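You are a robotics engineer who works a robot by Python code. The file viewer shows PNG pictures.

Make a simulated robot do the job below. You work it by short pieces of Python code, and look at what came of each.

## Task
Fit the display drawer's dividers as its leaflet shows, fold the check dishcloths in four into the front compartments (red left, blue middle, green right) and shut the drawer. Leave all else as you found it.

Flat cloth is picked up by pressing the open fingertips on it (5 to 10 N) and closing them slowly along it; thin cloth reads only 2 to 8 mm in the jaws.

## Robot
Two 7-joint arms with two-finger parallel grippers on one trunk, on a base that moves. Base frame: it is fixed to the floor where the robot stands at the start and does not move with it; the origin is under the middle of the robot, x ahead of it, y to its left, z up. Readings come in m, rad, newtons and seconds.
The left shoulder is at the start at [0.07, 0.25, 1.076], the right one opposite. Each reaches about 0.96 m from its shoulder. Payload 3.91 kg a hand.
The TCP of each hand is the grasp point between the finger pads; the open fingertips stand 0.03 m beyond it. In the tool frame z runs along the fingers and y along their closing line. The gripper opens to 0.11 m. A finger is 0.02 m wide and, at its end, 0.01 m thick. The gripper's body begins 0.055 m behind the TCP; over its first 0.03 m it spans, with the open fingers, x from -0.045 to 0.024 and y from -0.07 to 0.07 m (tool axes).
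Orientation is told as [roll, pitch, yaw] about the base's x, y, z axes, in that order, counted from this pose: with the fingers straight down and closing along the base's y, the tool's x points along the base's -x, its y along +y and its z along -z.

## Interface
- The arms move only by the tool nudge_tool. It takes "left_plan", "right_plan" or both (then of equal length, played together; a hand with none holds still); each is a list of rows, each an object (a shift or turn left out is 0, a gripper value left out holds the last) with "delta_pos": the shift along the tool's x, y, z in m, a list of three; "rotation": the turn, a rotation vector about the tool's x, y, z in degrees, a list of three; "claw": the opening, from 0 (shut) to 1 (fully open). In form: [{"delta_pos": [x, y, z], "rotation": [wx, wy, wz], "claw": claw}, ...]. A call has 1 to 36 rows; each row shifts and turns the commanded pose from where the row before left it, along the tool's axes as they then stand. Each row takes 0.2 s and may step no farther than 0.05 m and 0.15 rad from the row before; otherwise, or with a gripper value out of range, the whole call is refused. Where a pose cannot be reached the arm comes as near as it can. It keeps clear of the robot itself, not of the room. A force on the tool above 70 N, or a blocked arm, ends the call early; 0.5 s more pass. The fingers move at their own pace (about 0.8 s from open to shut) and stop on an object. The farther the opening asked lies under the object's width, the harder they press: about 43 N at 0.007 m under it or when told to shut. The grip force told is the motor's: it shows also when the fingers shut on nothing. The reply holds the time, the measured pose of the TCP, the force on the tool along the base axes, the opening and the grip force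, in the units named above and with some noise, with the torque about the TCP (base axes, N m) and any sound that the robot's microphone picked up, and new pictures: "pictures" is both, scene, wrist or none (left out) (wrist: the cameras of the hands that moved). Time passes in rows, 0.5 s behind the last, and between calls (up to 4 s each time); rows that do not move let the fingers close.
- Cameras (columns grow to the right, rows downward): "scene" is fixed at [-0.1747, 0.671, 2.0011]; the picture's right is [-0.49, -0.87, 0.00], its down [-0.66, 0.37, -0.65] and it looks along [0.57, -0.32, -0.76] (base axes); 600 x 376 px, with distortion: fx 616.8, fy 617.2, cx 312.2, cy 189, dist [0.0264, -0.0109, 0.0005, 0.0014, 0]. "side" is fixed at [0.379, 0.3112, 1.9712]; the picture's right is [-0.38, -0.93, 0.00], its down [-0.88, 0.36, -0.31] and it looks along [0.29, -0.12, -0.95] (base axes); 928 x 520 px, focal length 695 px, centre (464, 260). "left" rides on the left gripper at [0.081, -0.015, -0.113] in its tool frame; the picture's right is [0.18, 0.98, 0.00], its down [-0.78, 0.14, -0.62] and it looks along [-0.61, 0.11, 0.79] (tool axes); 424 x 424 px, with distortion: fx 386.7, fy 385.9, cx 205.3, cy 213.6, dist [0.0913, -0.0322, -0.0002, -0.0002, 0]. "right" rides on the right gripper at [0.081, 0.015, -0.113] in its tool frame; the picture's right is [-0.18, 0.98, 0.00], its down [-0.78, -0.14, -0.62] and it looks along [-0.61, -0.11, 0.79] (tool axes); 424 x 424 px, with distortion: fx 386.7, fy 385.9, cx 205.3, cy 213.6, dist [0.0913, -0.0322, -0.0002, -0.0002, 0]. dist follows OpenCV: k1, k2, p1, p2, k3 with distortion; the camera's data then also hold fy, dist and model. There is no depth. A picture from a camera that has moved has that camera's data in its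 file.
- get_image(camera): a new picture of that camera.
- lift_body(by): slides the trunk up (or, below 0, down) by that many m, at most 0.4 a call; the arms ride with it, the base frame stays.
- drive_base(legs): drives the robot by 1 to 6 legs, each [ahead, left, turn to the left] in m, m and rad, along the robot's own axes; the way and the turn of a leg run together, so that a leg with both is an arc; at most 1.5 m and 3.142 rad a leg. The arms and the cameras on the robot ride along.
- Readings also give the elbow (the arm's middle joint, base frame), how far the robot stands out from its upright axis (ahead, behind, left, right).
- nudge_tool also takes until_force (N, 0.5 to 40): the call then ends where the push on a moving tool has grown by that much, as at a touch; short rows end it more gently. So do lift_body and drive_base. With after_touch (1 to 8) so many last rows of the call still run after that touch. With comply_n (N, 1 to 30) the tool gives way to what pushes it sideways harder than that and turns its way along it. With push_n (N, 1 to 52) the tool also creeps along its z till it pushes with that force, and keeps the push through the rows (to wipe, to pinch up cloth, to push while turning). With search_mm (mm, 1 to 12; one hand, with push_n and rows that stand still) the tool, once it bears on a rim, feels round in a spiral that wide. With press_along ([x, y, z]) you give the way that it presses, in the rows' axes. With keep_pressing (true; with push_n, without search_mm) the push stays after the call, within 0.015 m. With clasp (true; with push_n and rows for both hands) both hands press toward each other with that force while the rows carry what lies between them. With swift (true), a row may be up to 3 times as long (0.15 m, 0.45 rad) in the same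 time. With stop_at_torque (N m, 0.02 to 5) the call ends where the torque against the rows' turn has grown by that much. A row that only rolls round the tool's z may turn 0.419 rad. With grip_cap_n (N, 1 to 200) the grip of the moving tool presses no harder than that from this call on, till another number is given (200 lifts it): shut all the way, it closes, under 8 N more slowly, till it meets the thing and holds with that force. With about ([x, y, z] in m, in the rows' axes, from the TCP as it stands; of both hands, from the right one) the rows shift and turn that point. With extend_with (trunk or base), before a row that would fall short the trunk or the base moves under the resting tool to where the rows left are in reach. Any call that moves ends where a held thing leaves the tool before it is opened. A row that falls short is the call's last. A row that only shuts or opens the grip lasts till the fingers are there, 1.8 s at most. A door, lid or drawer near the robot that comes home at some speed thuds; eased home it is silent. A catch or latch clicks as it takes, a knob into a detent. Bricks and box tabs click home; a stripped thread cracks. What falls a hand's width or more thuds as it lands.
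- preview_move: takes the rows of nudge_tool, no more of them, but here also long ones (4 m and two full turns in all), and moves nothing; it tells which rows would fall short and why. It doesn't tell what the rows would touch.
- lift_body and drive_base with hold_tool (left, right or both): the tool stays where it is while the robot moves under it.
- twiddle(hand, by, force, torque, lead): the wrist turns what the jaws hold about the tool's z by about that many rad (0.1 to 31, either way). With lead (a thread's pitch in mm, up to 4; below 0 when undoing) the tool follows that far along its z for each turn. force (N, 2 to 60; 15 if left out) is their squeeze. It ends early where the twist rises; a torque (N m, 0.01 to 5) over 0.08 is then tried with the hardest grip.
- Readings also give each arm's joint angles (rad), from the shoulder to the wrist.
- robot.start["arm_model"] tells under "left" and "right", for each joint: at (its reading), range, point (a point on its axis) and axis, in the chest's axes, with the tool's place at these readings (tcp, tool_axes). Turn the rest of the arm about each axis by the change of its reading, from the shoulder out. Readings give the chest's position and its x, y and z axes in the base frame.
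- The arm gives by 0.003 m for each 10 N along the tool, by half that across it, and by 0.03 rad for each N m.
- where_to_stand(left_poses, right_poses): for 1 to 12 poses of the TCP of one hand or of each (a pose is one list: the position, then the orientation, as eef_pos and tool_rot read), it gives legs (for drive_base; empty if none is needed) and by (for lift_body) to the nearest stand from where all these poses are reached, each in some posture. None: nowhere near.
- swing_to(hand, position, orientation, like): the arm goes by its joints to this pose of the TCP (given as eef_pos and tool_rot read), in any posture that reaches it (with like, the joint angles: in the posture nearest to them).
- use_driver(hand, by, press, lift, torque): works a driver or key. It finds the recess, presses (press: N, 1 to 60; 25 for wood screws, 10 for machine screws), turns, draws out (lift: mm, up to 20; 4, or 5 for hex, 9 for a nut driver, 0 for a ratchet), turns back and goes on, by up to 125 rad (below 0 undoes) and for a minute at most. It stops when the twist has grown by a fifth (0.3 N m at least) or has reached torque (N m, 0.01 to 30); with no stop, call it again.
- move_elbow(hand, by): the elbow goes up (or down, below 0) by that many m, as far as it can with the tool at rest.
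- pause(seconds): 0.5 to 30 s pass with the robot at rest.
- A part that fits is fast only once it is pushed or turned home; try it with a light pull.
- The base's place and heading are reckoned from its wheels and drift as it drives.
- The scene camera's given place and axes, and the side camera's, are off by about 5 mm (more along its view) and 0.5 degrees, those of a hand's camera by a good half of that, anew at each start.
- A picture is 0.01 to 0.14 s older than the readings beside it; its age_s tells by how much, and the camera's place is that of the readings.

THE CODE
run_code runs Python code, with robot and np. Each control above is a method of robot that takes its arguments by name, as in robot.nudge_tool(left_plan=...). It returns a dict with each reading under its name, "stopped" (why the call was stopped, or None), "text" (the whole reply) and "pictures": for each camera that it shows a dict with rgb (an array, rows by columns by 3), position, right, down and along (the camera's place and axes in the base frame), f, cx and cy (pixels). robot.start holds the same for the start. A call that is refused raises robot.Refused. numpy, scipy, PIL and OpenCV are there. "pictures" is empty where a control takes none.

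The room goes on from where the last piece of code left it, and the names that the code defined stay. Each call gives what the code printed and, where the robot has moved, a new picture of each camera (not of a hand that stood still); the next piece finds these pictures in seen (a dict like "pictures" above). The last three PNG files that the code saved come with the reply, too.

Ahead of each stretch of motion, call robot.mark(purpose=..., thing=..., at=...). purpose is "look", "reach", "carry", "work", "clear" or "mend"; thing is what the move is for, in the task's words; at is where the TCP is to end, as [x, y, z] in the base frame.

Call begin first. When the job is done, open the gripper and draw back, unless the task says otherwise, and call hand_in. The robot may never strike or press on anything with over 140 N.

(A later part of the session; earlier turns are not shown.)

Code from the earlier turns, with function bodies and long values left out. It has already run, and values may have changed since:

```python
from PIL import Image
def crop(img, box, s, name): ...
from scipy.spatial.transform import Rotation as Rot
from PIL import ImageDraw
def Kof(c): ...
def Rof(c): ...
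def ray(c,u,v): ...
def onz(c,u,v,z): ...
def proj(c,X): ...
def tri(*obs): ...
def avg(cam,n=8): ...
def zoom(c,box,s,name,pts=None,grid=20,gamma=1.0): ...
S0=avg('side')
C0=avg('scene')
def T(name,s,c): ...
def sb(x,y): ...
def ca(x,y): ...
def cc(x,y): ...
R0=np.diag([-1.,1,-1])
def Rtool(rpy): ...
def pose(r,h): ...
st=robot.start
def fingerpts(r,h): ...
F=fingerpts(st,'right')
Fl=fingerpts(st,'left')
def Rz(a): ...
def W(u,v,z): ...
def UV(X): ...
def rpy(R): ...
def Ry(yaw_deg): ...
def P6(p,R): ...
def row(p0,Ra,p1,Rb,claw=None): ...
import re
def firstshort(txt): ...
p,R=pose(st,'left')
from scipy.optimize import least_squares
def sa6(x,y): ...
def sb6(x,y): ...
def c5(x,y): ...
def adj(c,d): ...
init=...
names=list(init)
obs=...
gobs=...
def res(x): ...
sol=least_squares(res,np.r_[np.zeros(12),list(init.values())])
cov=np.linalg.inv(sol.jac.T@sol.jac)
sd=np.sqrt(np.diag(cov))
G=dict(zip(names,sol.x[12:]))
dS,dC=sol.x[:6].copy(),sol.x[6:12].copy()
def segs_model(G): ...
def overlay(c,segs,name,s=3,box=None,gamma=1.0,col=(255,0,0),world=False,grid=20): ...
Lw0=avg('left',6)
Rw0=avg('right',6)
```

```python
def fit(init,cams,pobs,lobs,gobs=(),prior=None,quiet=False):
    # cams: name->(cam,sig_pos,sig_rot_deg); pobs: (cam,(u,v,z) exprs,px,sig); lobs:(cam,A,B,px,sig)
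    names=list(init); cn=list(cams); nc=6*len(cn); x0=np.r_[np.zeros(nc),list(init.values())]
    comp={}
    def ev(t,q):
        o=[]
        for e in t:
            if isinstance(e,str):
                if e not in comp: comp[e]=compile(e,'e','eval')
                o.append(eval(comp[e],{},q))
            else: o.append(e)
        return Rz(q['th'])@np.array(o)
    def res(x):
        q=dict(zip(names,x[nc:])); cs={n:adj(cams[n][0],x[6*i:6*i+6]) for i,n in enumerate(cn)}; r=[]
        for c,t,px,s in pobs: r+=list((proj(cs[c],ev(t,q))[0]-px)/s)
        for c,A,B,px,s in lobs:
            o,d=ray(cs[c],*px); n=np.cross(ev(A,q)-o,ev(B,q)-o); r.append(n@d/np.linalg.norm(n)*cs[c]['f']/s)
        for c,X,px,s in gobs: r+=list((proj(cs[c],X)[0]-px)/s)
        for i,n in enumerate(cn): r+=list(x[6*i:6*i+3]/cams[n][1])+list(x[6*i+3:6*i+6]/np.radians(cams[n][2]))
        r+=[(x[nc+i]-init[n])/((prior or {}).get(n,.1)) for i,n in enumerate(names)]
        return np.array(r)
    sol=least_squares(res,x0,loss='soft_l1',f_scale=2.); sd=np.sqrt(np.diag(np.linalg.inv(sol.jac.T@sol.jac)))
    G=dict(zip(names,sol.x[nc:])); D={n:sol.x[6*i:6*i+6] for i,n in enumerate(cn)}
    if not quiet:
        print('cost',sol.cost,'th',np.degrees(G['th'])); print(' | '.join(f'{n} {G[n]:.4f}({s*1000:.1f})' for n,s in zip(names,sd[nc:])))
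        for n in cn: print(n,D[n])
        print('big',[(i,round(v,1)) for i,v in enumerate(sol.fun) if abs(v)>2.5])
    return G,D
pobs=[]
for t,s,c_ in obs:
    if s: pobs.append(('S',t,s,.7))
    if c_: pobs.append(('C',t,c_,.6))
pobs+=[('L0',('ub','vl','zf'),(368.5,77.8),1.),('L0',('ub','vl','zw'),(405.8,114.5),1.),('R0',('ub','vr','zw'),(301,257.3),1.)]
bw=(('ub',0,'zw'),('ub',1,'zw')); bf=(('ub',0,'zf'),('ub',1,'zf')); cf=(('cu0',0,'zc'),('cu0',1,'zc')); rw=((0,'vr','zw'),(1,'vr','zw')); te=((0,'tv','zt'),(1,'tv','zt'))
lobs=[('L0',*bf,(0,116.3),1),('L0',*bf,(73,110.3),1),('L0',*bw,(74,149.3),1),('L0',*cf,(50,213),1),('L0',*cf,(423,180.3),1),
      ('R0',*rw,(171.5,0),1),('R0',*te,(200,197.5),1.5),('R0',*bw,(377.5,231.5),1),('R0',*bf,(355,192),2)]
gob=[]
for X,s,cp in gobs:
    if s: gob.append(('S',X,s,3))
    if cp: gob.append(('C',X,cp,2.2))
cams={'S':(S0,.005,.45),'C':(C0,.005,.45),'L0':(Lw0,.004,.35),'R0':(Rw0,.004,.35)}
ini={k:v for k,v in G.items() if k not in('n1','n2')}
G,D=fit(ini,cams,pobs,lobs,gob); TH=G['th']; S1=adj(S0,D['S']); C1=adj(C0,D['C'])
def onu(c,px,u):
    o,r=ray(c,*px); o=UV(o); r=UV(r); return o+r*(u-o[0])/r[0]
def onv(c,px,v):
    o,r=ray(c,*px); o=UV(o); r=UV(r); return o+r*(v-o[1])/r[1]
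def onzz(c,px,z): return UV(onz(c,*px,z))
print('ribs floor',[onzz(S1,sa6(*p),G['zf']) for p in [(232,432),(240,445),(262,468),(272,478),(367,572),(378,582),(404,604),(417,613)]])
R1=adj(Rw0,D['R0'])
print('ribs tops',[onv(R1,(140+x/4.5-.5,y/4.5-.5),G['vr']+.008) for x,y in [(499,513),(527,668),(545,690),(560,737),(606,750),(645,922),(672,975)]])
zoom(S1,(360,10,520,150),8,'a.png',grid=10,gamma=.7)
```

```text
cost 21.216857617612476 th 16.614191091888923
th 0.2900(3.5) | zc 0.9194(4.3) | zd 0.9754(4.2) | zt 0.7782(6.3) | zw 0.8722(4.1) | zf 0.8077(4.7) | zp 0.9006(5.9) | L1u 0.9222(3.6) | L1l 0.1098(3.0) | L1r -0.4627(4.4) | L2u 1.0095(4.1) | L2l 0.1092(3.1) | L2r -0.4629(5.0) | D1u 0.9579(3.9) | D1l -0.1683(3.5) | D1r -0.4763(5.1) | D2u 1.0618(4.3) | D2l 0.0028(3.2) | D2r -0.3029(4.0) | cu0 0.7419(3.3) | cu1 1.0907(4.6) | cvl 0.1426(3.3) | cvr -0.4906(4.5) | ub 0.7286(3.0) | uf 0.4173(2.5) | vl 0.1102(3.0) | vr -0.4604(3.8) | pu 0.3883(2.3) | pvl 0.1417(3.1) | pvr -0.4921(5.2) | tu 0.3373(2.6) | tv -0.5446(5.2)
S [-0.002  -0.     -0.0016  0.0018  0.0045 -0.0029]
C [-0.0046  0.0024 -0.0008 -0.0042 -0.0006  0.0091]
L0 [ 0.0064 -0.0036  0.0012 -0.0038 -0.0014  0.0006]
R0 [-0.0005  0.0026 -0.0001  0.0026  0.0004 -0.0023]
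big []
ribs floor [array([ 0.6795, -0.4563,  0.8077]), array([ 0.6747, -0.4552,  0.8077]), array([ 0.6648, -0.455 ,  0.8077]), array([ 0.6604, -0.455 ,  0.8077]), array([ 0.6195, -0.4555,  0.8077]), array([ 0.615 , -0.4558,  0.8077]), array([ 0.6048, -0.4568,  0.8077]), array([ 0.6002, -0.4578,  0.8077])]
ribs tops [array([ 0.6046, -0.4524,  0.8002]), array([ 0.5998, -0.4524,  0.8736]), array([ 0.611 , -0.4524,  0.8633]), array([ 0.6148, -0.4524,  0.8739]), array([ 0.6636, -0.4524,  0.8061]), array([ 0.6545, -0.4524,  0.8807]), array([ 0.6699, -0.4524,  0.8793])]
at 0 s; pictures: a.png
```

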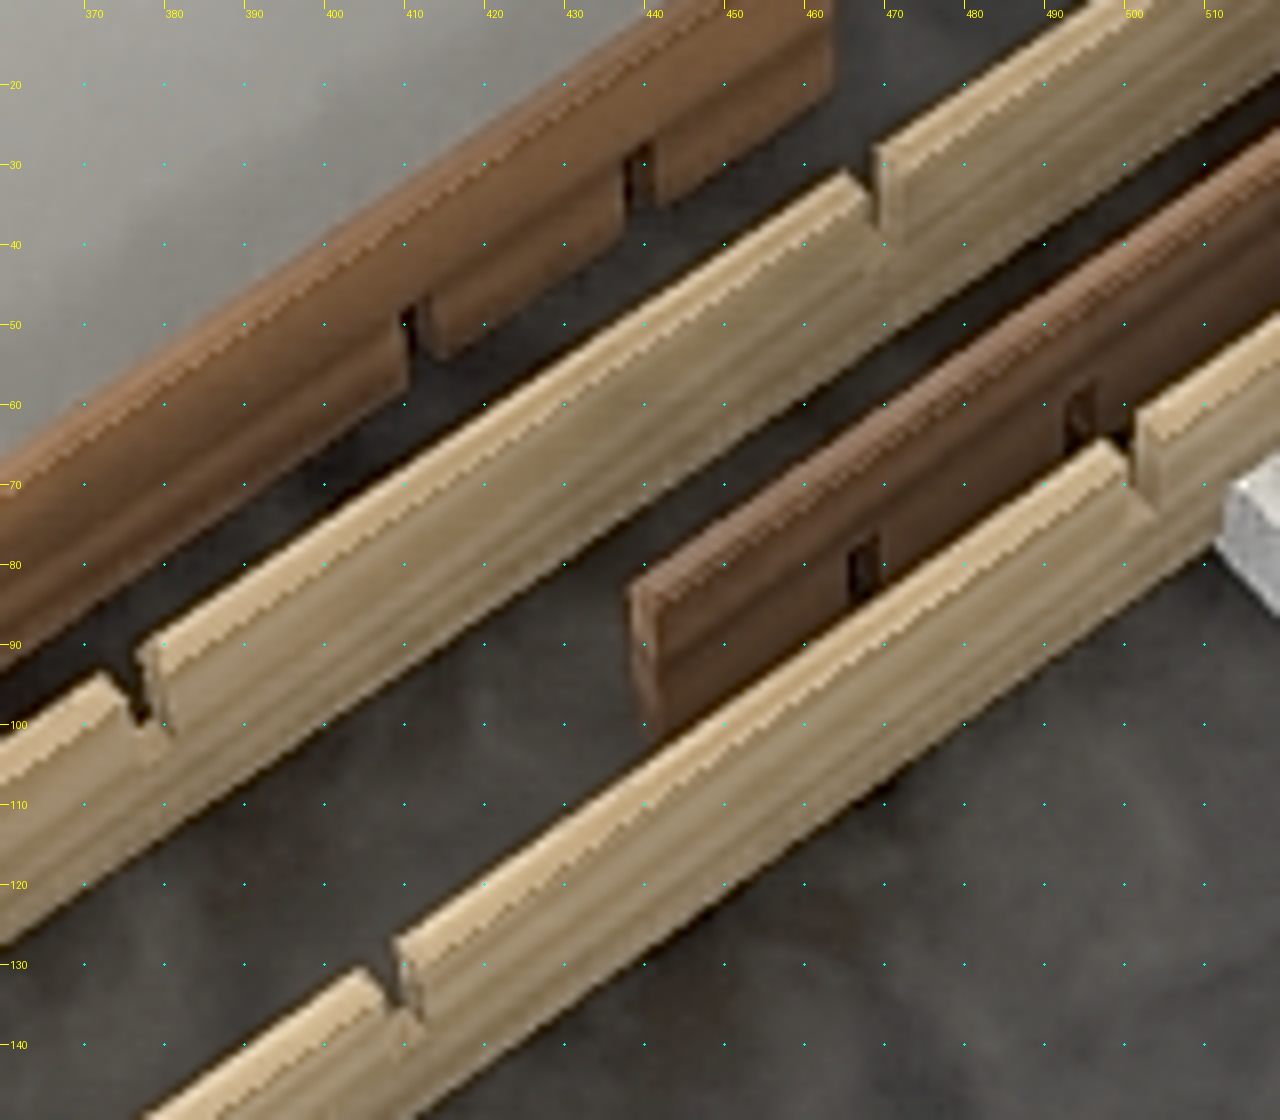

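```python
print('wall floor',onzz(S1,sb(1283,182),0),onzz(S1,sb(1405,85),0))
print('table back',onzz(C1,(5/5,100+835/5),G['zt']),onzz(C1,(115/5,100+768/5),G['zt']))
print('leg',onzz(C1,c5(465,975),0),onzz(C1,c5(432,940),0),onzz(C1,c5(482,978),0))
print('leaf',onzz(S1,(1332/4,160+528/4),G['zt']),onzz(S1,(507/4,160+1149/4),G['zt']),UV(tri((S1,962/4-.5,160+35/4-.5),(C1,855/5-.5,100+58/5-.5))[0]))
def s8(x,y): return (360+x/8-.5,10+y/8-.5)
print('L1 notches',[onzz(S1,s8(*p),G['zd']) for p in [(360,968),(392,943),(1102,438),(1135,412)]])
print('L2 notches',[onzz(S1,s8(*p),G['zd']) for p in [(103,672),(137,652),(843,170),(874,150)]])
print('D2 notches',[onu(S1,s8(*p),G['D2u']) for p in [(397,313),(428,296),(624,160),(652,142),(831,90)]])
print('D1 notches',[onu(S1,s8(*p),G['D1u']) for p in [(848,550),(878,532),(1064,400),(1094,381)]])
AM=st['arm_model']
def fk(h,q):
    m=AM[h]; R=np.eye(3); t=np.zeros(3); pts=[];ax=[]
    for a,p,qq,q0 in zip(m['axis'],m['point'],q,m['at']):
        a=np.array(a)/np.linalg.norm(a); p=np.array(p); pts.append(R@p+t); ax.append(R@a)
        Q=Rot.from_rotvec(a*(qq-q0)).as_matrix(); t=R@(p-Q@p)+t; R=R@Q
    return R@np.array(m['tcp'])+t, R@np.array(m['tool_axes']).T, np.array(pts), np.array(ax)
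def ik(h,p,R,q0,elb=None,w=0.003):
    lo,hi=np.array(AM[h]['range']).T
    def f(q):
        a,B,pts,_=fk(h,q); r=list(a-p)+list(.3*Rot.from_matrix(B@R.T).as_rotvec())+list(w*(q-q0))
        return r
    s=least_squares(f,np.clip(q0,lo+.03,hi-.03),bounds=(lo+.02,hi-.02)); a,B,pts,_=fk(h,s.x)
    return s.x,np.linalg.norm(a-p),pts[3]
base=np.array([.31,-.125,1.0755+.15])+[.005,0,0]
for h,uvz,yaw,q7 in [('left',(.926,.075,.975),-90,-1),('left',(1.013,.075,.975),-90,-1),('left',(.67,.075,.865),-90,-1),('left',(.61,.075,.865),-90,-1),
                  ('right',(.926,-.425,.975),90,2),('right',(1.013,-.425,.975),90,2),('right',(.67,-.425,.865),90,2),('right',(.61,-.425,.865),90,2),
                  ('left',(1.066,-.2,.975),-90,-1),('left',(.962,-.27,.975),90,2),('left',(.65,-.08,.865),0,1),('left',(.65,-.27,.865),0,1)]:
    q0=np.array(AM[h]['at']); q0[6]=q7
    q,e,el=ik(h,np.array(uvz)-base,Rz(np.radians(yaw))@R0,q0); print(h,uvz,np.round(q,2),round(e,4),el+base)
```

```text
wall floor [ 1.1257 -1.1009  0.    ] [ 1.1313 -1.2807  0.    ]
table back [1.1089 0.6297 0.7782] [1.1076 0.5749 0.7782]
leg [ 0.3717 -0.4866  0.    ] [ 0.4049 -0.4931  0.    ] [ 0.3617 -0.4932  0.    ]
leaf [0.8482 0.1674 0.7782] [0.8462 0.5885 0.7782] [0.9962 0.1688 1.045 ]
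L1 notches [array([ 0.928 , -0.0735,  0.9754]), array([ 0.9284, -0.0819,  0.9754]), array([ 0.9288, -0.2671,  0.9754]), array([ 0.9293, -0.2763,  0.9754])]
L2 notches [array([ 1.0143, -0.0738,  0.9754]), array([ 1.0137, -0.082 ,  0.9754]), array([ 1.013 , -0.2664,  0.9754]), array([ 1.0128, -0.2746,  0.9754])]
D2 notches [array([ 1.0618, -0.183 ,  0.9458]), array([ 1.0618, -0.1912,  0.9445]), array([ 1.0618, -0.2449,  0.9453]), array([ 1.0618, -0.2526,  0.945 ]), array([ 1.0618, -0.3025,  0.9209])]
D1 notches [array([ 0.9579, -0.2232,  0.9415]), array([ 0.9579, -0.2314,  0.9403]), array([ 0.9579, -0.2828,  0.9406]), array([ 0.9579, -0.2912,  0.9398])]
left (0.926, 0.075, 0.975) [ 1.5   0.69 -1.63  1.65  1.51 -1.47 -0.61] 0.0 [0.6995 0.3659 1.2021]
left (1.013, 0.075, 0.975) [ 1.5   0.54 -1.62  1.3   1.54 -1.47 -0.81] 0.0 [0.7325 0.3143 1.2016]
left (0.67, 0.075, 0.865) [ 1.18  0.93 -1.73  2.33  1.07 -1.4  -0.11] 0.0001 [0.6144 0.4344 1.126 ]
left (0.61, 0.075, 0.865) [ 1.09  0.96 -1.75  2.48  0.95 -1.45  0.01] 0.0001 [0.5979 0.4411 1.1108]
right (0.926, -0.425, 0.975) [ 1.6   0.87 -1.78  1.65 -1.56  1.39  2.35] 0.0 [ 0.6537 -0.6673  1.2316]
right (1.013, -0.425, 0.975) [ 1.58  0.69 -1.76  1.3  -1.51  1.4   2.17] 0.0 [ 0.7007 -0.6149  1.2266]
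right (0.67, -0.425, 0.865) [ 1.35  1.21 -1.93  2.33 -2.03  1.23  2.78] 0.0001 [ 0.5321 -0.7431  1.1858]
right (0.61, -0.425, 0.865) [ 1.3   1.29 -1.98  2.48 -2.16  1.24  2.87] 0.0001 [ 0.5011 -0.7544  1.1853]
left (1.066, -0.2, 0.975) [ 1.49 -0.24 -1.63  0.42  1.57 -1.49 -0.91] 0.0002 [0.763  0.0115 1.1957]
left (0.962, -0.27, 0.975) [ 1.49 -0.15 -1.63  0.93  1.54 -1.49  2.65] 0.0 [0.7717 0.0465 1.1963]
left (0.65, -0.08, 0.865) [ 1.18  0.45 -1.74  2.22  1.09 -1.52  1.81] 0.0 [0.7199 0.2827 1.0839]
left (0.65, -0.27, 0.865) [ 1.22 -0.05 -1.75  1.81  1.19 -1.51  1.9 ] 0.0 [0.7532 0.0845 1.0861]
at 0 s; pictures: none, as the robot has not moved
```

```python
def toolcam(c,p,R):
    c=dict(c); c['position']=R.T@(c['position']-p)
    for k in('right','down','along'): c[k]=R.T@c[k]
    return c
TC={}
for h,c in(('left',Lw0),('right',Rw0)):
    TC[h]=toolcam(st['pictures'][h],*pose(st,h)); TC[h]['rgb']=c['rgb']; print(h,TC[h]['position'],Rof(TC[h]))
    sg=[]
    for s in(1,-1):
        y=s*.055
        sg+=[((.01,y,.03),(-.01,y,.03)),((.01,y,.03),(.01,y,-.03)),((-.01,y,.03),(-.01,y,-.03)),((.01,y,.03),(.01,y+s*.01,.03))]
    overlay(TC[h],sg,h+'.png',s=3.4,box=(0,80,424,310),world=True,gamma=.7)
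def onx(c,px,x):
    o,r=ray(c,*px); return o+r*(x-o[0])/r[0]
print([onx(TC['left'],(x/3-.5,y/3-.5),.01) for x,y in [(1043,468),(1075,470),(1110,482),(1180,592),(1230,605),(1270,660)]])
print([onx(TC['right'],(140+x/4.5-.5,y/4.5-.5),.01) for x,y in [(912,530),(950,522),(1022,517),(1135,660),(1222,665),(1275,720)]])
```

```text
left [ 0.0808 -0.014  -0.1133] [[ 0.1775  0.9842  0.0011]
 [-0.7758  0.1405 -0.6152]
 [-0.6056  0.1084  0.7883]]
right [ 0.081   0.0138 -0.113 ] [[-0.178   0.9839 -0.0001]
 [-0.7755 -0.1403 -0.6155]
 [-0.6057 -0.1095  0.788 ]]
[array([0.01  , 0.0598, 0.033 ]), array([0.01  , 0.0648, 0.0339]), array([0.01  , 0.0693, 0.0318]), array([0.01  , 0.0689, 0.005 ]), array([0.01  , 0.0747, 0.0036]), array([ 0.01  ,  0.0747, -0.0071])]
[array([0.01  , 0.0537, 0.0268]), array([0.01  , 0.0568, 0.027 ]), array([0.01  , 0.0622, 0.0257]), array([0.01  , 0.0622, 0.0009]), array([ 0.01  ,  0.067 , -0.0016]), array([ 0.01  ,  0.0673, -0.0093])]
at 0 s; pictures: left.png, right.png
```

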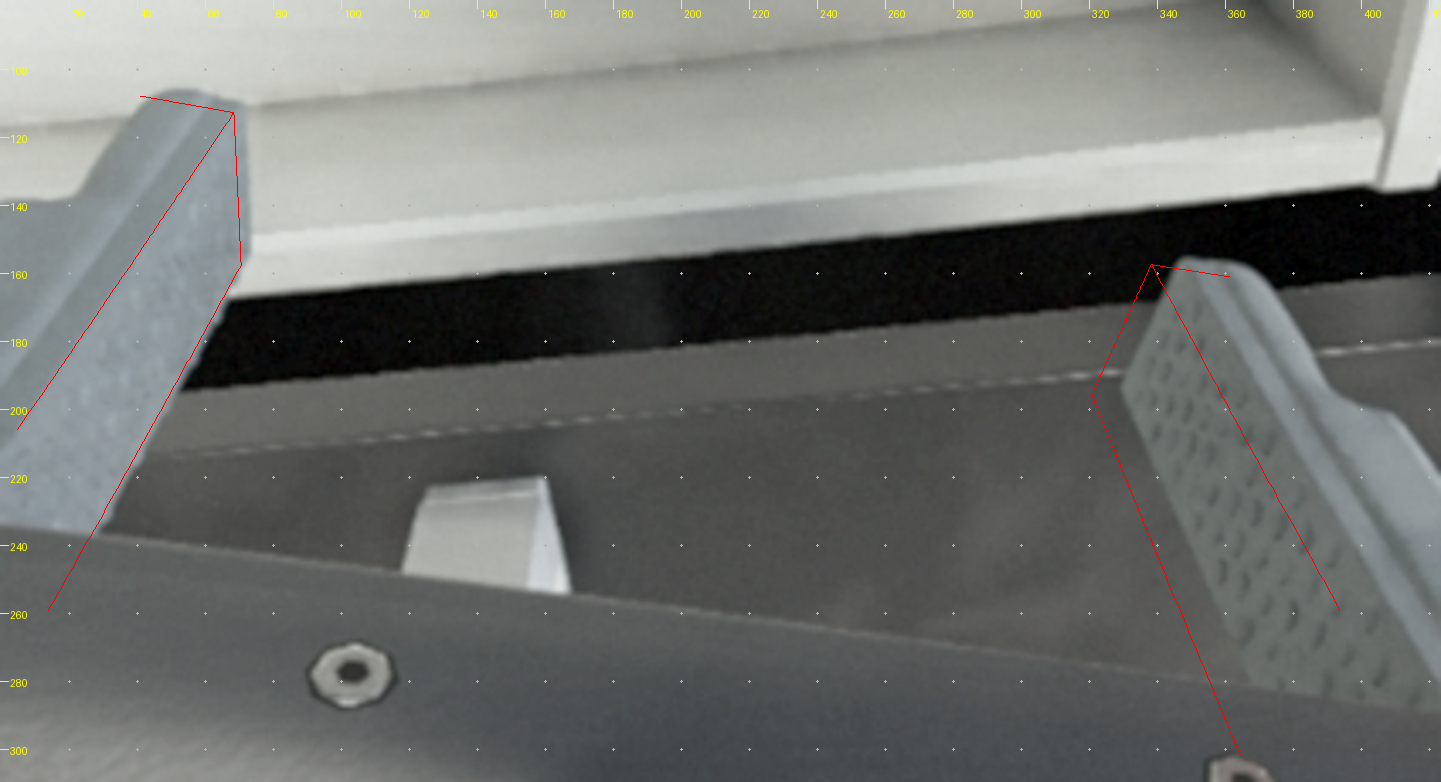

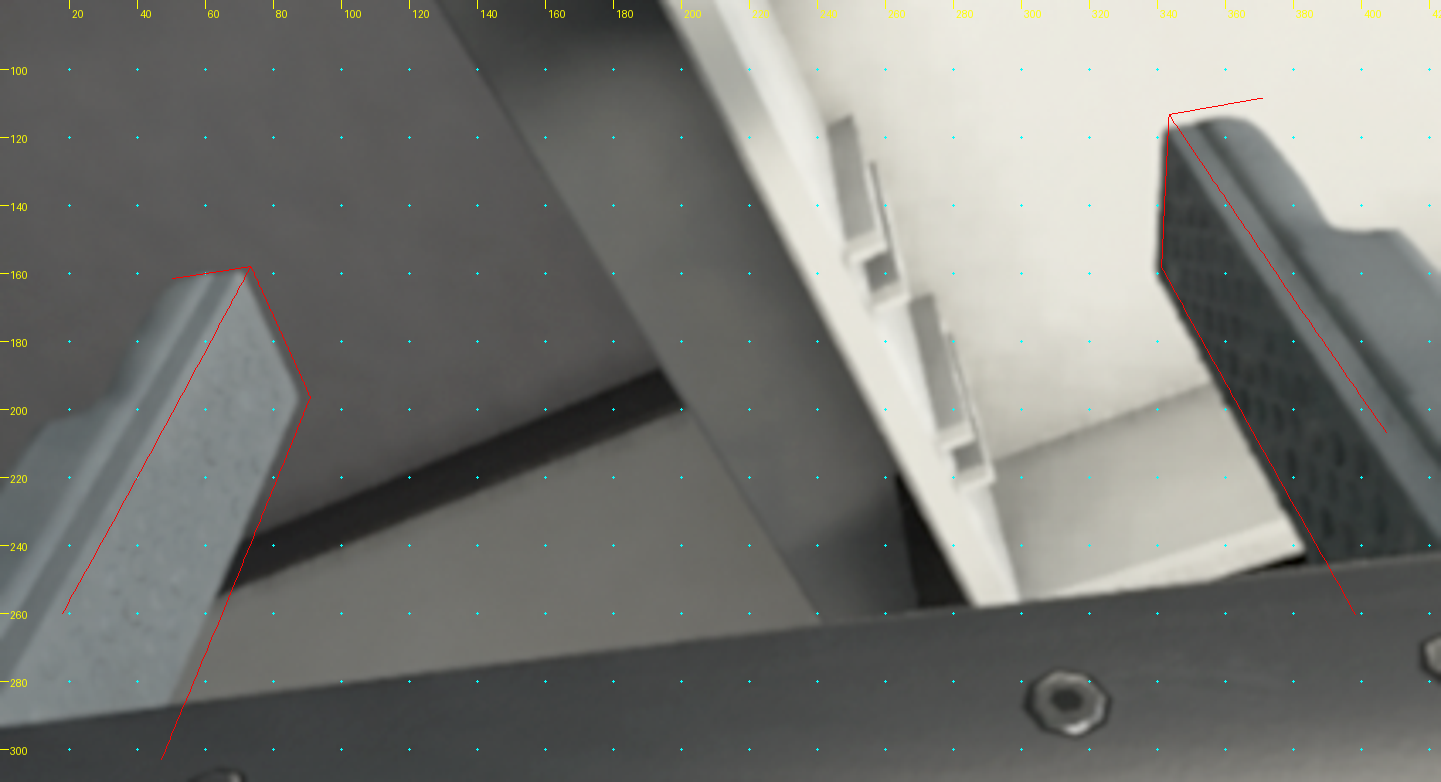

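```python
def f34(x,y): return (x/3.4-.5,80+y/3.4-.5)
def blobc(img,c,r=9):
    g=img.astype(float).mean(2); x,y=int(round(c[0])),int(round(c[1])); w=g[y-4:y+5,x-5:x+6]; m=np.clip((w.max()+w.min())/2-w,0,None)
    yy,xx=np.mgrid[y-4:y+5,x-5:x+6]; return ((m*xx).sum()/m.sum(),(m*yy).sum()/m.sum())
scr={'left':[blobc(Lw0['rgb'],(103,277.5)),blobc(Lw0['rgb'],(366.5,311.5))],'right':[blobc(Rw0['rgb'],(61.5,314.5)),blobc(Rw0['rgb'],(314,286))]}
print(scr)
po=[];lo=[]
for h,pts in(('left',[(246,101),(252,252),(105,533),(1180,257),(1121,386),(1253,682)]),('right',[(243,268),(299,398),(168,705),(1165,130),(1156,275),(1307,552)])):
    for k,s in enumerate((-1,1)):
        y=f'{s}*w'
        po+=[(h,('a',y,'zt'),f34(*pts[3*k]),.8),(h,('-a',y,'zt'),f34(*pts[3*k+1]),.8),(h,('sx',f'{s}*sy','sz'),scr[h][k],.7)]
        lo+=[(h,('-a',y,0),('-a',y,1),f34(*pts[3*k+2]),.8)]
Gf,Df=fit(dict(th=0,a=.01,w=.055,zt=.03,sx=.024,sy=.03,sz=-.065),{h:(TC[h],.003,.3) for h in TC},po,lo,prior=dict(th=1e-6,a=.001,w=.0003,zt=.001,sx=.002))
TCc={h:adj(TC[h],Df[h]) for h in TC}
def handcam(r,h,rgb=None):
    p,R=pose(r,h); c=dict(TCc[h]); c['position']=p+R@c['position']
    for k in('right','down','along'): c[k]=R@c[k]
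    c['rgb']=rgb; return c
def look(h,n=3):
    rs=[robot.get_image(camera=h) for i in range(n)]
    rgb=np.mean([r['pictures'][h]['rgb'].astype(float) for r in rs],0).astype(np.uint8)
    # pose from the camera's told place
    cs=[r['pictures'][h] for r in rs]
    Rc=Rot.from_matrix([Rof(c).T for c in cs]).mean().as_matrix(); pc=np.mean([c['position'] for c in cs],0)
    R=Rc@Rof(TC[h]); R=Rot.from_matrix(R).as_matrix(); p=pc-R@TC[h]['position']
    c=dict(TCc[h]); c['position']=p+R@c['position']
    for k in('right','down','along'): c[k]=R@c[k]
    c['rgb']=rgb; c['p']=p; c['R']=R; return c
r=robot.get_image(camera='left'); print(r.keys()); print(r['text'])
```

```text
{'left': [(np.float64(103.38292589763178), np.float64(277.16883116883116)), (np.float64(366.2120085015941), np.float64(310.5733262486716))], 'right': [(np.float64(60.94354293441514), np.float64(313.8656186612576)), (np.float64(313.40705785802214), np.float64(285.42921624948707))]}
cost 5.986128279817262 th 1.520714864536509e-08
th 0.0000(0.0) | a 0.0097(0.1) | w 0.0551(0.3) | zt 0.0298(0.9) | sx 0.0237(1.0) | sy 0.0247(0.5) | sz -0.0637(1.3)
left [-0.0029 -0.002   0.0019  0.0003 -0.0006  0.0001]
right [ 0.0004  0.0005  0.0004  0.0026  0.0001 -0.0092]
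big []
dict_keys(['stopped', 'text', 'taken', 'pictures'])
taken
at 0 s; pictures: none, as the robot has not moved
```

```python
def brief(r):
    print('t',r['t'],'stopped',r['stopped'])
    for h in('left','right'):
        p,R=pose(r,h); e=np.degrees(Rot.from_matrix(Rz(-TH)@R@R0.T).as_euler('xyz'))
        print(h,'uvz',UV(p),'rpy',np.round(e,2),'F',np.round(UV(r[h+'_ft_force']),1),'T',np.round(UV(r[h+'_torque']),2),'w',r[h+'_gripper_width'],'g',r[h+'_finger_force'],'q',np.round(r[h+'_joint angles'],2))
    known={'stopped','text','t','pictures','stands out','chest axes','robot x, y, heading','chest position','trunk travel left (down, up)'}
    ex={k:v for k,v in r.items() if k not in known and not k.startswith(('left_','right_'))}
    if ex: print(ex)
def leg_to(r,u,v,head):
    x,y,a=r['robot x, y, heading']; d=(W(u,v,0)-[x,y,0])@Rz(a); t=head-a
    if abs(t)>1e-4:
        V=np.array([[np.sin(t),-(1-np.cos(t))],[1-np.cos(t),np.sin(t)]])/t; d=np.linalg.solve(V,d[:2])
    return [float(d[0]),float(d[1]),float(t)]
robot.mark(purpose='reach',thing='first long divider',at=[float(a) for a in W(.926,.075,1.1)])
r=robot.lift_body(by=0.16); brief(r)
lg=leg_to(r,.30,-.12,TH); print(lg)
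r=robot.drive_base(legs=[lg]); brief(r); print(r['text']); last=r
print(UV(list(r['robot x, y, heading'][:2])+[0]))
```

```text
t 2.4 stopped None
left uvz [0.6986 0.0017 1.132 ] rpy [  0.29   0.4  -16.5 ] F [0.2 0.1 0.1] T [-0.02  0.03  0.  ] w 0.1101 g 0.0 q [ 1.7   0.61 -1.54  1.45  1.67 -1.69  0.85]
right uvz [ 0.528  -0.4627  1.1849] rpy [ -0.     0.11 -16.79] F [ 0.1 -0.1  0.3] T [0.02 0.01 0.  ] w 0.1101 g 0.0 q [ 1.88  0.8  -1.66  1.54 -1.36  1.71 -2.4 ]
[0.3141076154259789, -0.07826681157314157, 0.28597233710897346]
t 5.5 stopped None
left uvz [0.9669 0.0749 1.1328] rpy [ 0.29  0.4  -0.11] F [0.1 0.6 0.2] T [-0.07  0.    0.  ] w 0.1101 g 0.0 q [ 1.7   0.61 -1.54  1.45  1.67 -1.69  0.85]
right uvz [ 0.935  -0.4181  1.1868] rpy [-0.11  0.   -0.34] F [-0.1 -0.1 -0.2] T [ 0.01 -0.01  0.  ] w 0.1101 g 0.2 q [ 1.88  0.8  -1.66  1.54 -1.36  1.71 -2.4 ]
t: 5.5
left_eef_pos: [0.9051, 0.3482, 1.1328]
left_tool_rot: [0.005, 0.007, 0.288]
left_ft_force: [-0.1, 0.6, 0.2]
left_torque: [-0.07, -0.02, 0.0]
left_gripper_width: 0.1101
left_finger_force: 0.0
left_joint angles: [1.705, 0.611, -1.545, 1.454, 1.669, -1.693, 0.852]
left_elbow: [0.58, 0.5251, 1.2811]
right_eef_pos: [1.0155, -0.1333, 1.1868]
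right_tool_rot: [-0.002, 0.0, 0.284]
right_ft_force: [-0.1, -0.1, -0.2]
right_torque: [0.01, -0.01, 0.0]
right_gripper_width: 0.1101
right_finger_force: 0.2
right_joint angles: [1.881, 0.803, -1.656, 1.539, -1.363, 1.712, -2.396]
right_elbow: [0.8049, -0.4381, 1.3231]
trunk travel left (down, up): [-0.67, 0.27]
robot x, y, heading: [0.324, -0.0344, 0.289]
stands out: [0.72, 0.29, 0.54, 0.6]
chest position: [0.327, -0.0327, 1.2349]
chest axes: [[0.959, 0.2833, -0.0043], [-0.2833, 0.959, 0.0004], [0.0043, 0.0009, 1.0]]
[ 0.3006 -0.1256  0.    ]
at 6 s; pictures: scene, right, left, side
```

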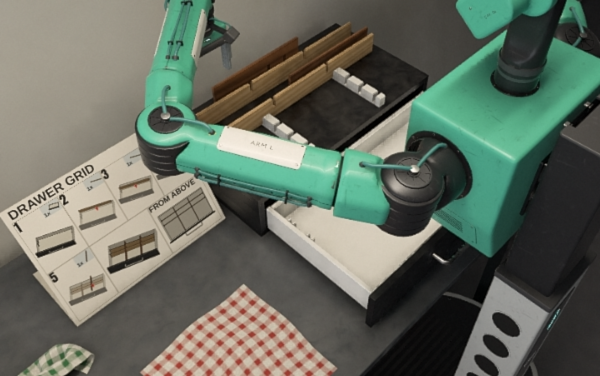

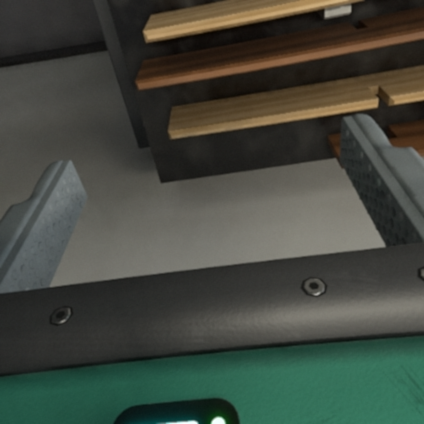

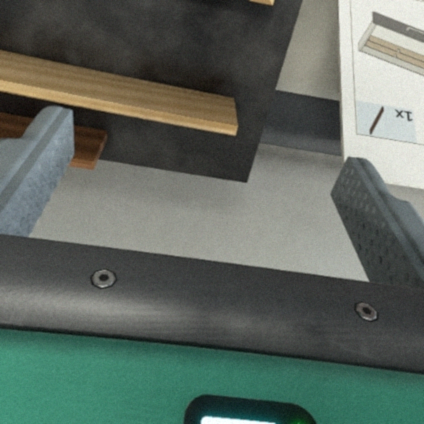

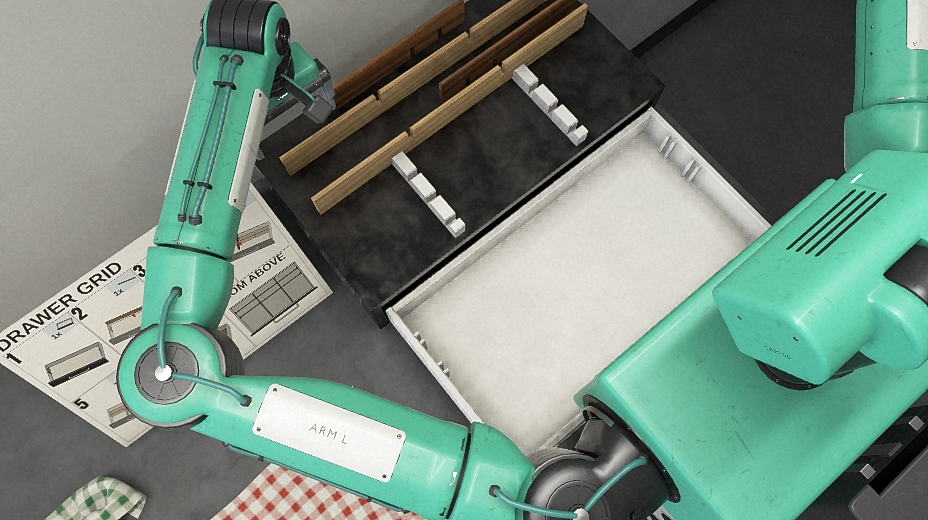

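```python
La=look('left',5); Ra=look('right',5); Sb=adj(avg('side',6),D['S']); Cb=adj(avg('scene',4),D['C'])
def boxsegs(u0,u1,v0,v1,z0,z1):
    s=[]
    for z in(z0,z1):
        s+=[((u0,v0,z),(u0,v1,z)),((u1,v0,z),(u1,v1,z)),((u0,v0,z),(u1,v0,z)),((u0,v1,z),(u1,v1,z))]
    for u in(u0,u1):
        for v in(v0,v1): s.append(((u,v,z0),(u,v,z1)))
    return s
def divs(G):
    s=[]
    for n in('L1','L2','D1','D2'): s+=boxsegs(G[n+'u'],G[n+'u']+.008,G[n+'l'],G[n+'r'],G['zc'],G['zd'])
    return s+boxsegs(G['cu0'],G['cu1'],G['cvl'],G['cvr'],G['zc'],G['zc'])
overlay(La,divs(G),'a.png',s=3.4,box=(0,0,424,220)); overlay(Ra,divs(G),'b.png',s=4.5,box=(110,0,424,200))
zoom(Sb,(370,270,500,400),9,'c.png',grid=10)
```

```text
at 6 s; pictures: a.png, b.png, c.png
```

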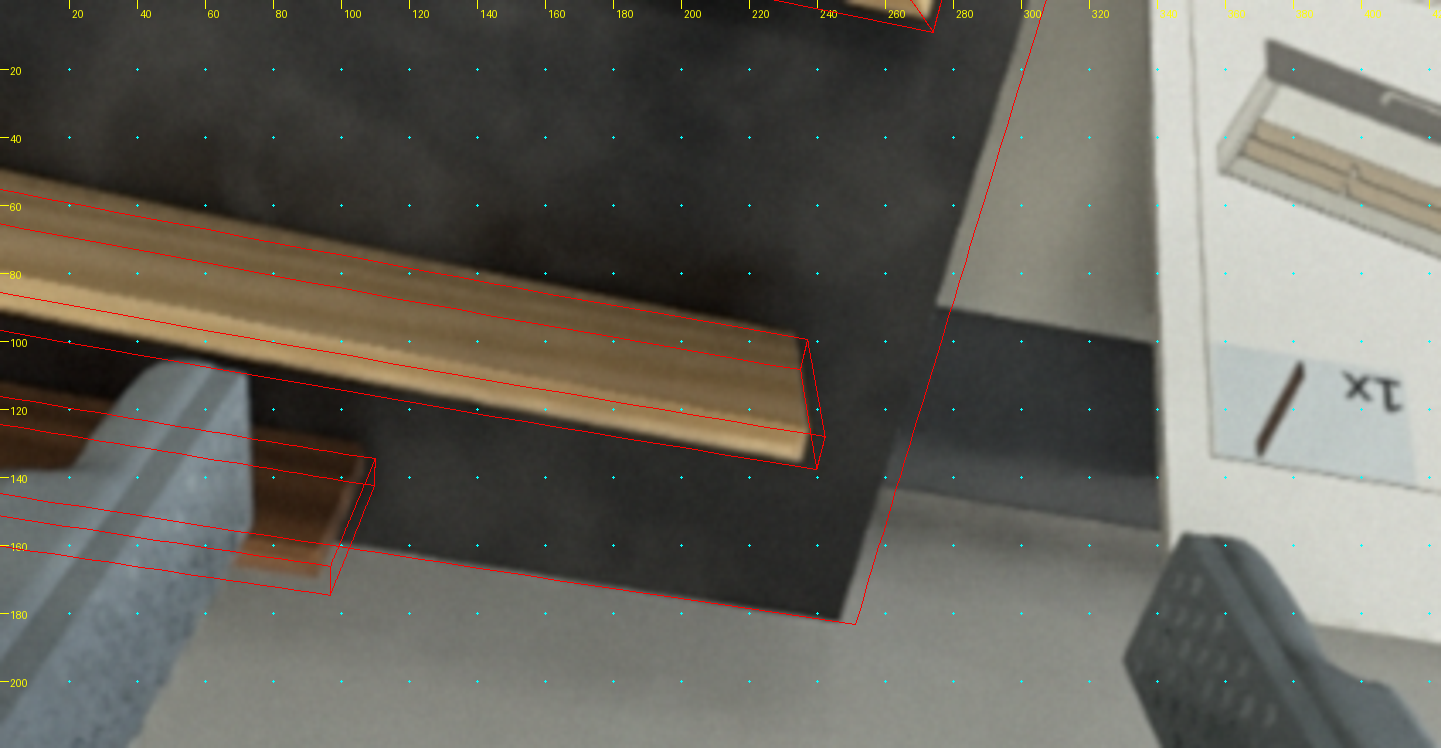

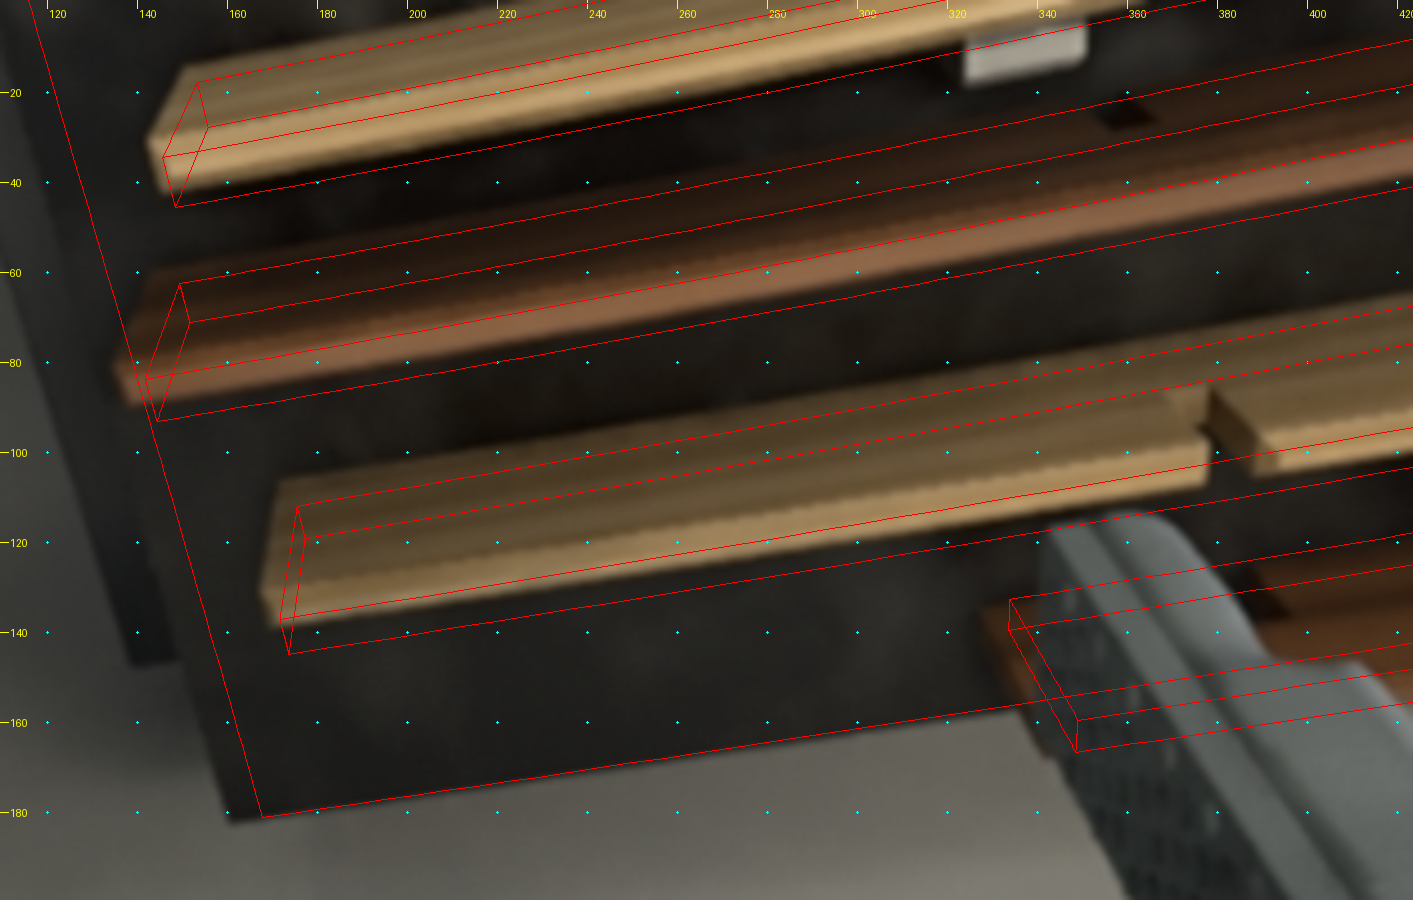

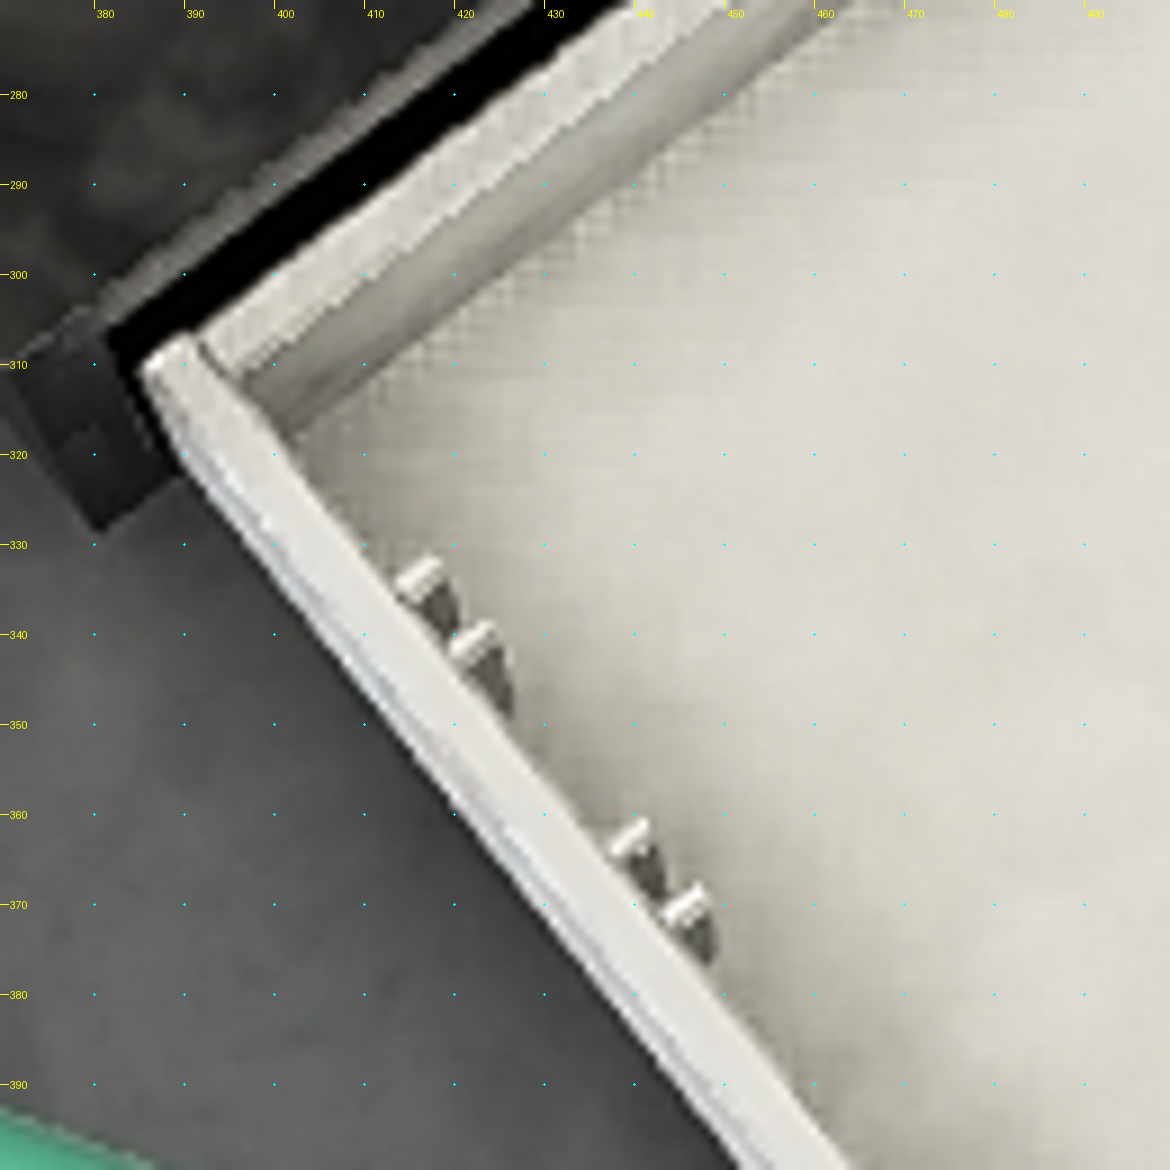

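```python
from scipy.spatial.transform import Slerp
CMD={h:pose(last,h) for h in('left','right')}
def Rt(yaw,pitch=0,roll=0):
    # yaw about z from table frame; pitch about the tool's closing axis; roll about the tool's x
    return Rz(TH+np.radians(yaw))@Rot.from_euler('y',pitch,degrees=True).as_matrix()@Rot.from_euler('x',roll,degrees=True).as_matrix()@R0
def ease(n,a=0.25):
    t=(np.arange(n)+.5)/n; v=np.minimum(1,np.minimum(t,1-t)/a) if n>2 else np.ones(n); v=np.maximum(v,.25); return np.cumsum(v)/v.sum()
def rows_from(h,poses,claws=None):
    p,R=CMD[h]; out=[]
    for i,(p1,R1) in enumerate(poses):
        out.append(row(p,R,p1,R1,None if claws is None or claws[i] is None else claws[i])); p,R=np.array(p1),R1
    return out
def run(plans,claws=None,preview=False,show=True,**kw):
    global last
    a={h+'_plan':rows_from(h,plans[h],(claws or {}).get(h)) for h in plans}
    if preview:
        r=robot.preview_move(**a); print(r['text']); return r
    r=robot.nudge_tool(**a,**kw); last=r
    for h in plans:
        CMD[h]=(np.array(plans[h][-1][0]),plans[h][-1][1])
        p,R=pose(r,h)
        if r['stopped'] or any(k in kw for k in('comply_n','push_n')) or np.linalg.norm(p-CMD[h][0])>.012: CMD[h]=(p,R)
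    if show: brief(r)
    return r
def spin(h,p1,yaw0,yaw1,n):
    p0,Ra=CMD[h]; E=Rot.from_matrix(Rt(yaw0).T@Ra).as_rotvec()
    return [(p0+(p1-p0)*s, Rt(yaw0+(yaw1-yaw0)*s)@Rot.from_rotvec(E*(1-s)).as_matrix()) for s in ease(n,.08)]
pl={'left':spin('left',W(.924,.067,1.03),0,-90,36),'right':spin('right',W(.924,-.426,1.03),0,-270,36)}
cl={h:list(np.linspace(1,.026/.11,24))+[.026/.11]*12 for h in pl}
run(pl,cl,preview=True)
print(max(np.linalg.norm(x['rotation']) for x in rows_from('right',pl['right'])))
```

```text
every row is in reach
8.1032404420729
at 6 s; pictures: scene, side
```

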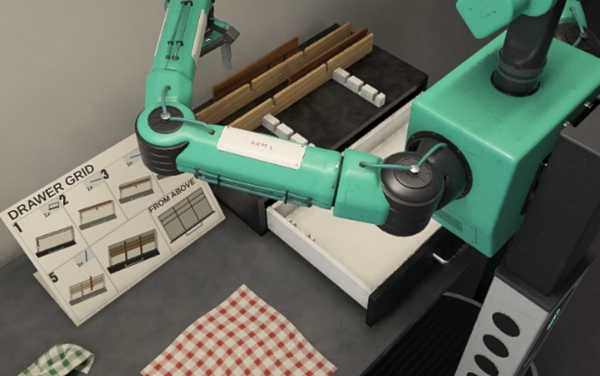

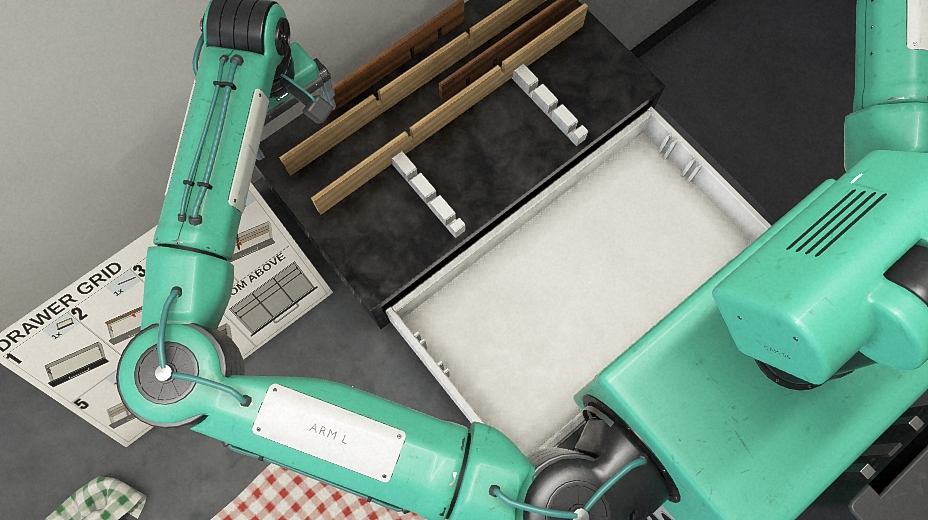

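```python
def mark(purpose,thing,p): robot.mark(purpose=purpose,thing=thing,at=[round(float(a),4) for a in p])
mark('reach','first long divider',W(.924,.067,1.03))
r=run(pl,cl)
Lb=look('left',5); Rb=look('right',5)
overlay(Lb,divs(G),'a.png',s=4,box=(60,0,400,270)); overlay(Rb,divs(G),'b.png',s=4,box=(20,0,360,270))
```

```text
t 13.8 stopped None
left uvz [0.9231 0.0667 1.0306] rpy [ -0.17  -0.11 -90.01] F [ 0.2  0.1 -0.1] T [-0.01  0.02  0.  ] w 0.0259 g 0.1 q [ 1.56  0.68 -1.59  1.65  1.56 -1.55 -0.6 ]
right uvz [ 0.9226 -0.4254  1.0312] rpy [ 0.11 -0.06 90.07] F [-0.1  0.   0.3] T [-0.01 -0.02  0.  ] w 0.0254 g 0.0 q [ 1.83  0.84 -1.97  1.65 -1.41  1.35  2.33]
{"left joints allow a turn about the tool's z of": [2.269, -3.491], "right joints allow a turn about the tool's z of": [0.698, -5.236]}
at 14 s; pictures: scene, right, left, side, a.png, b.png
```

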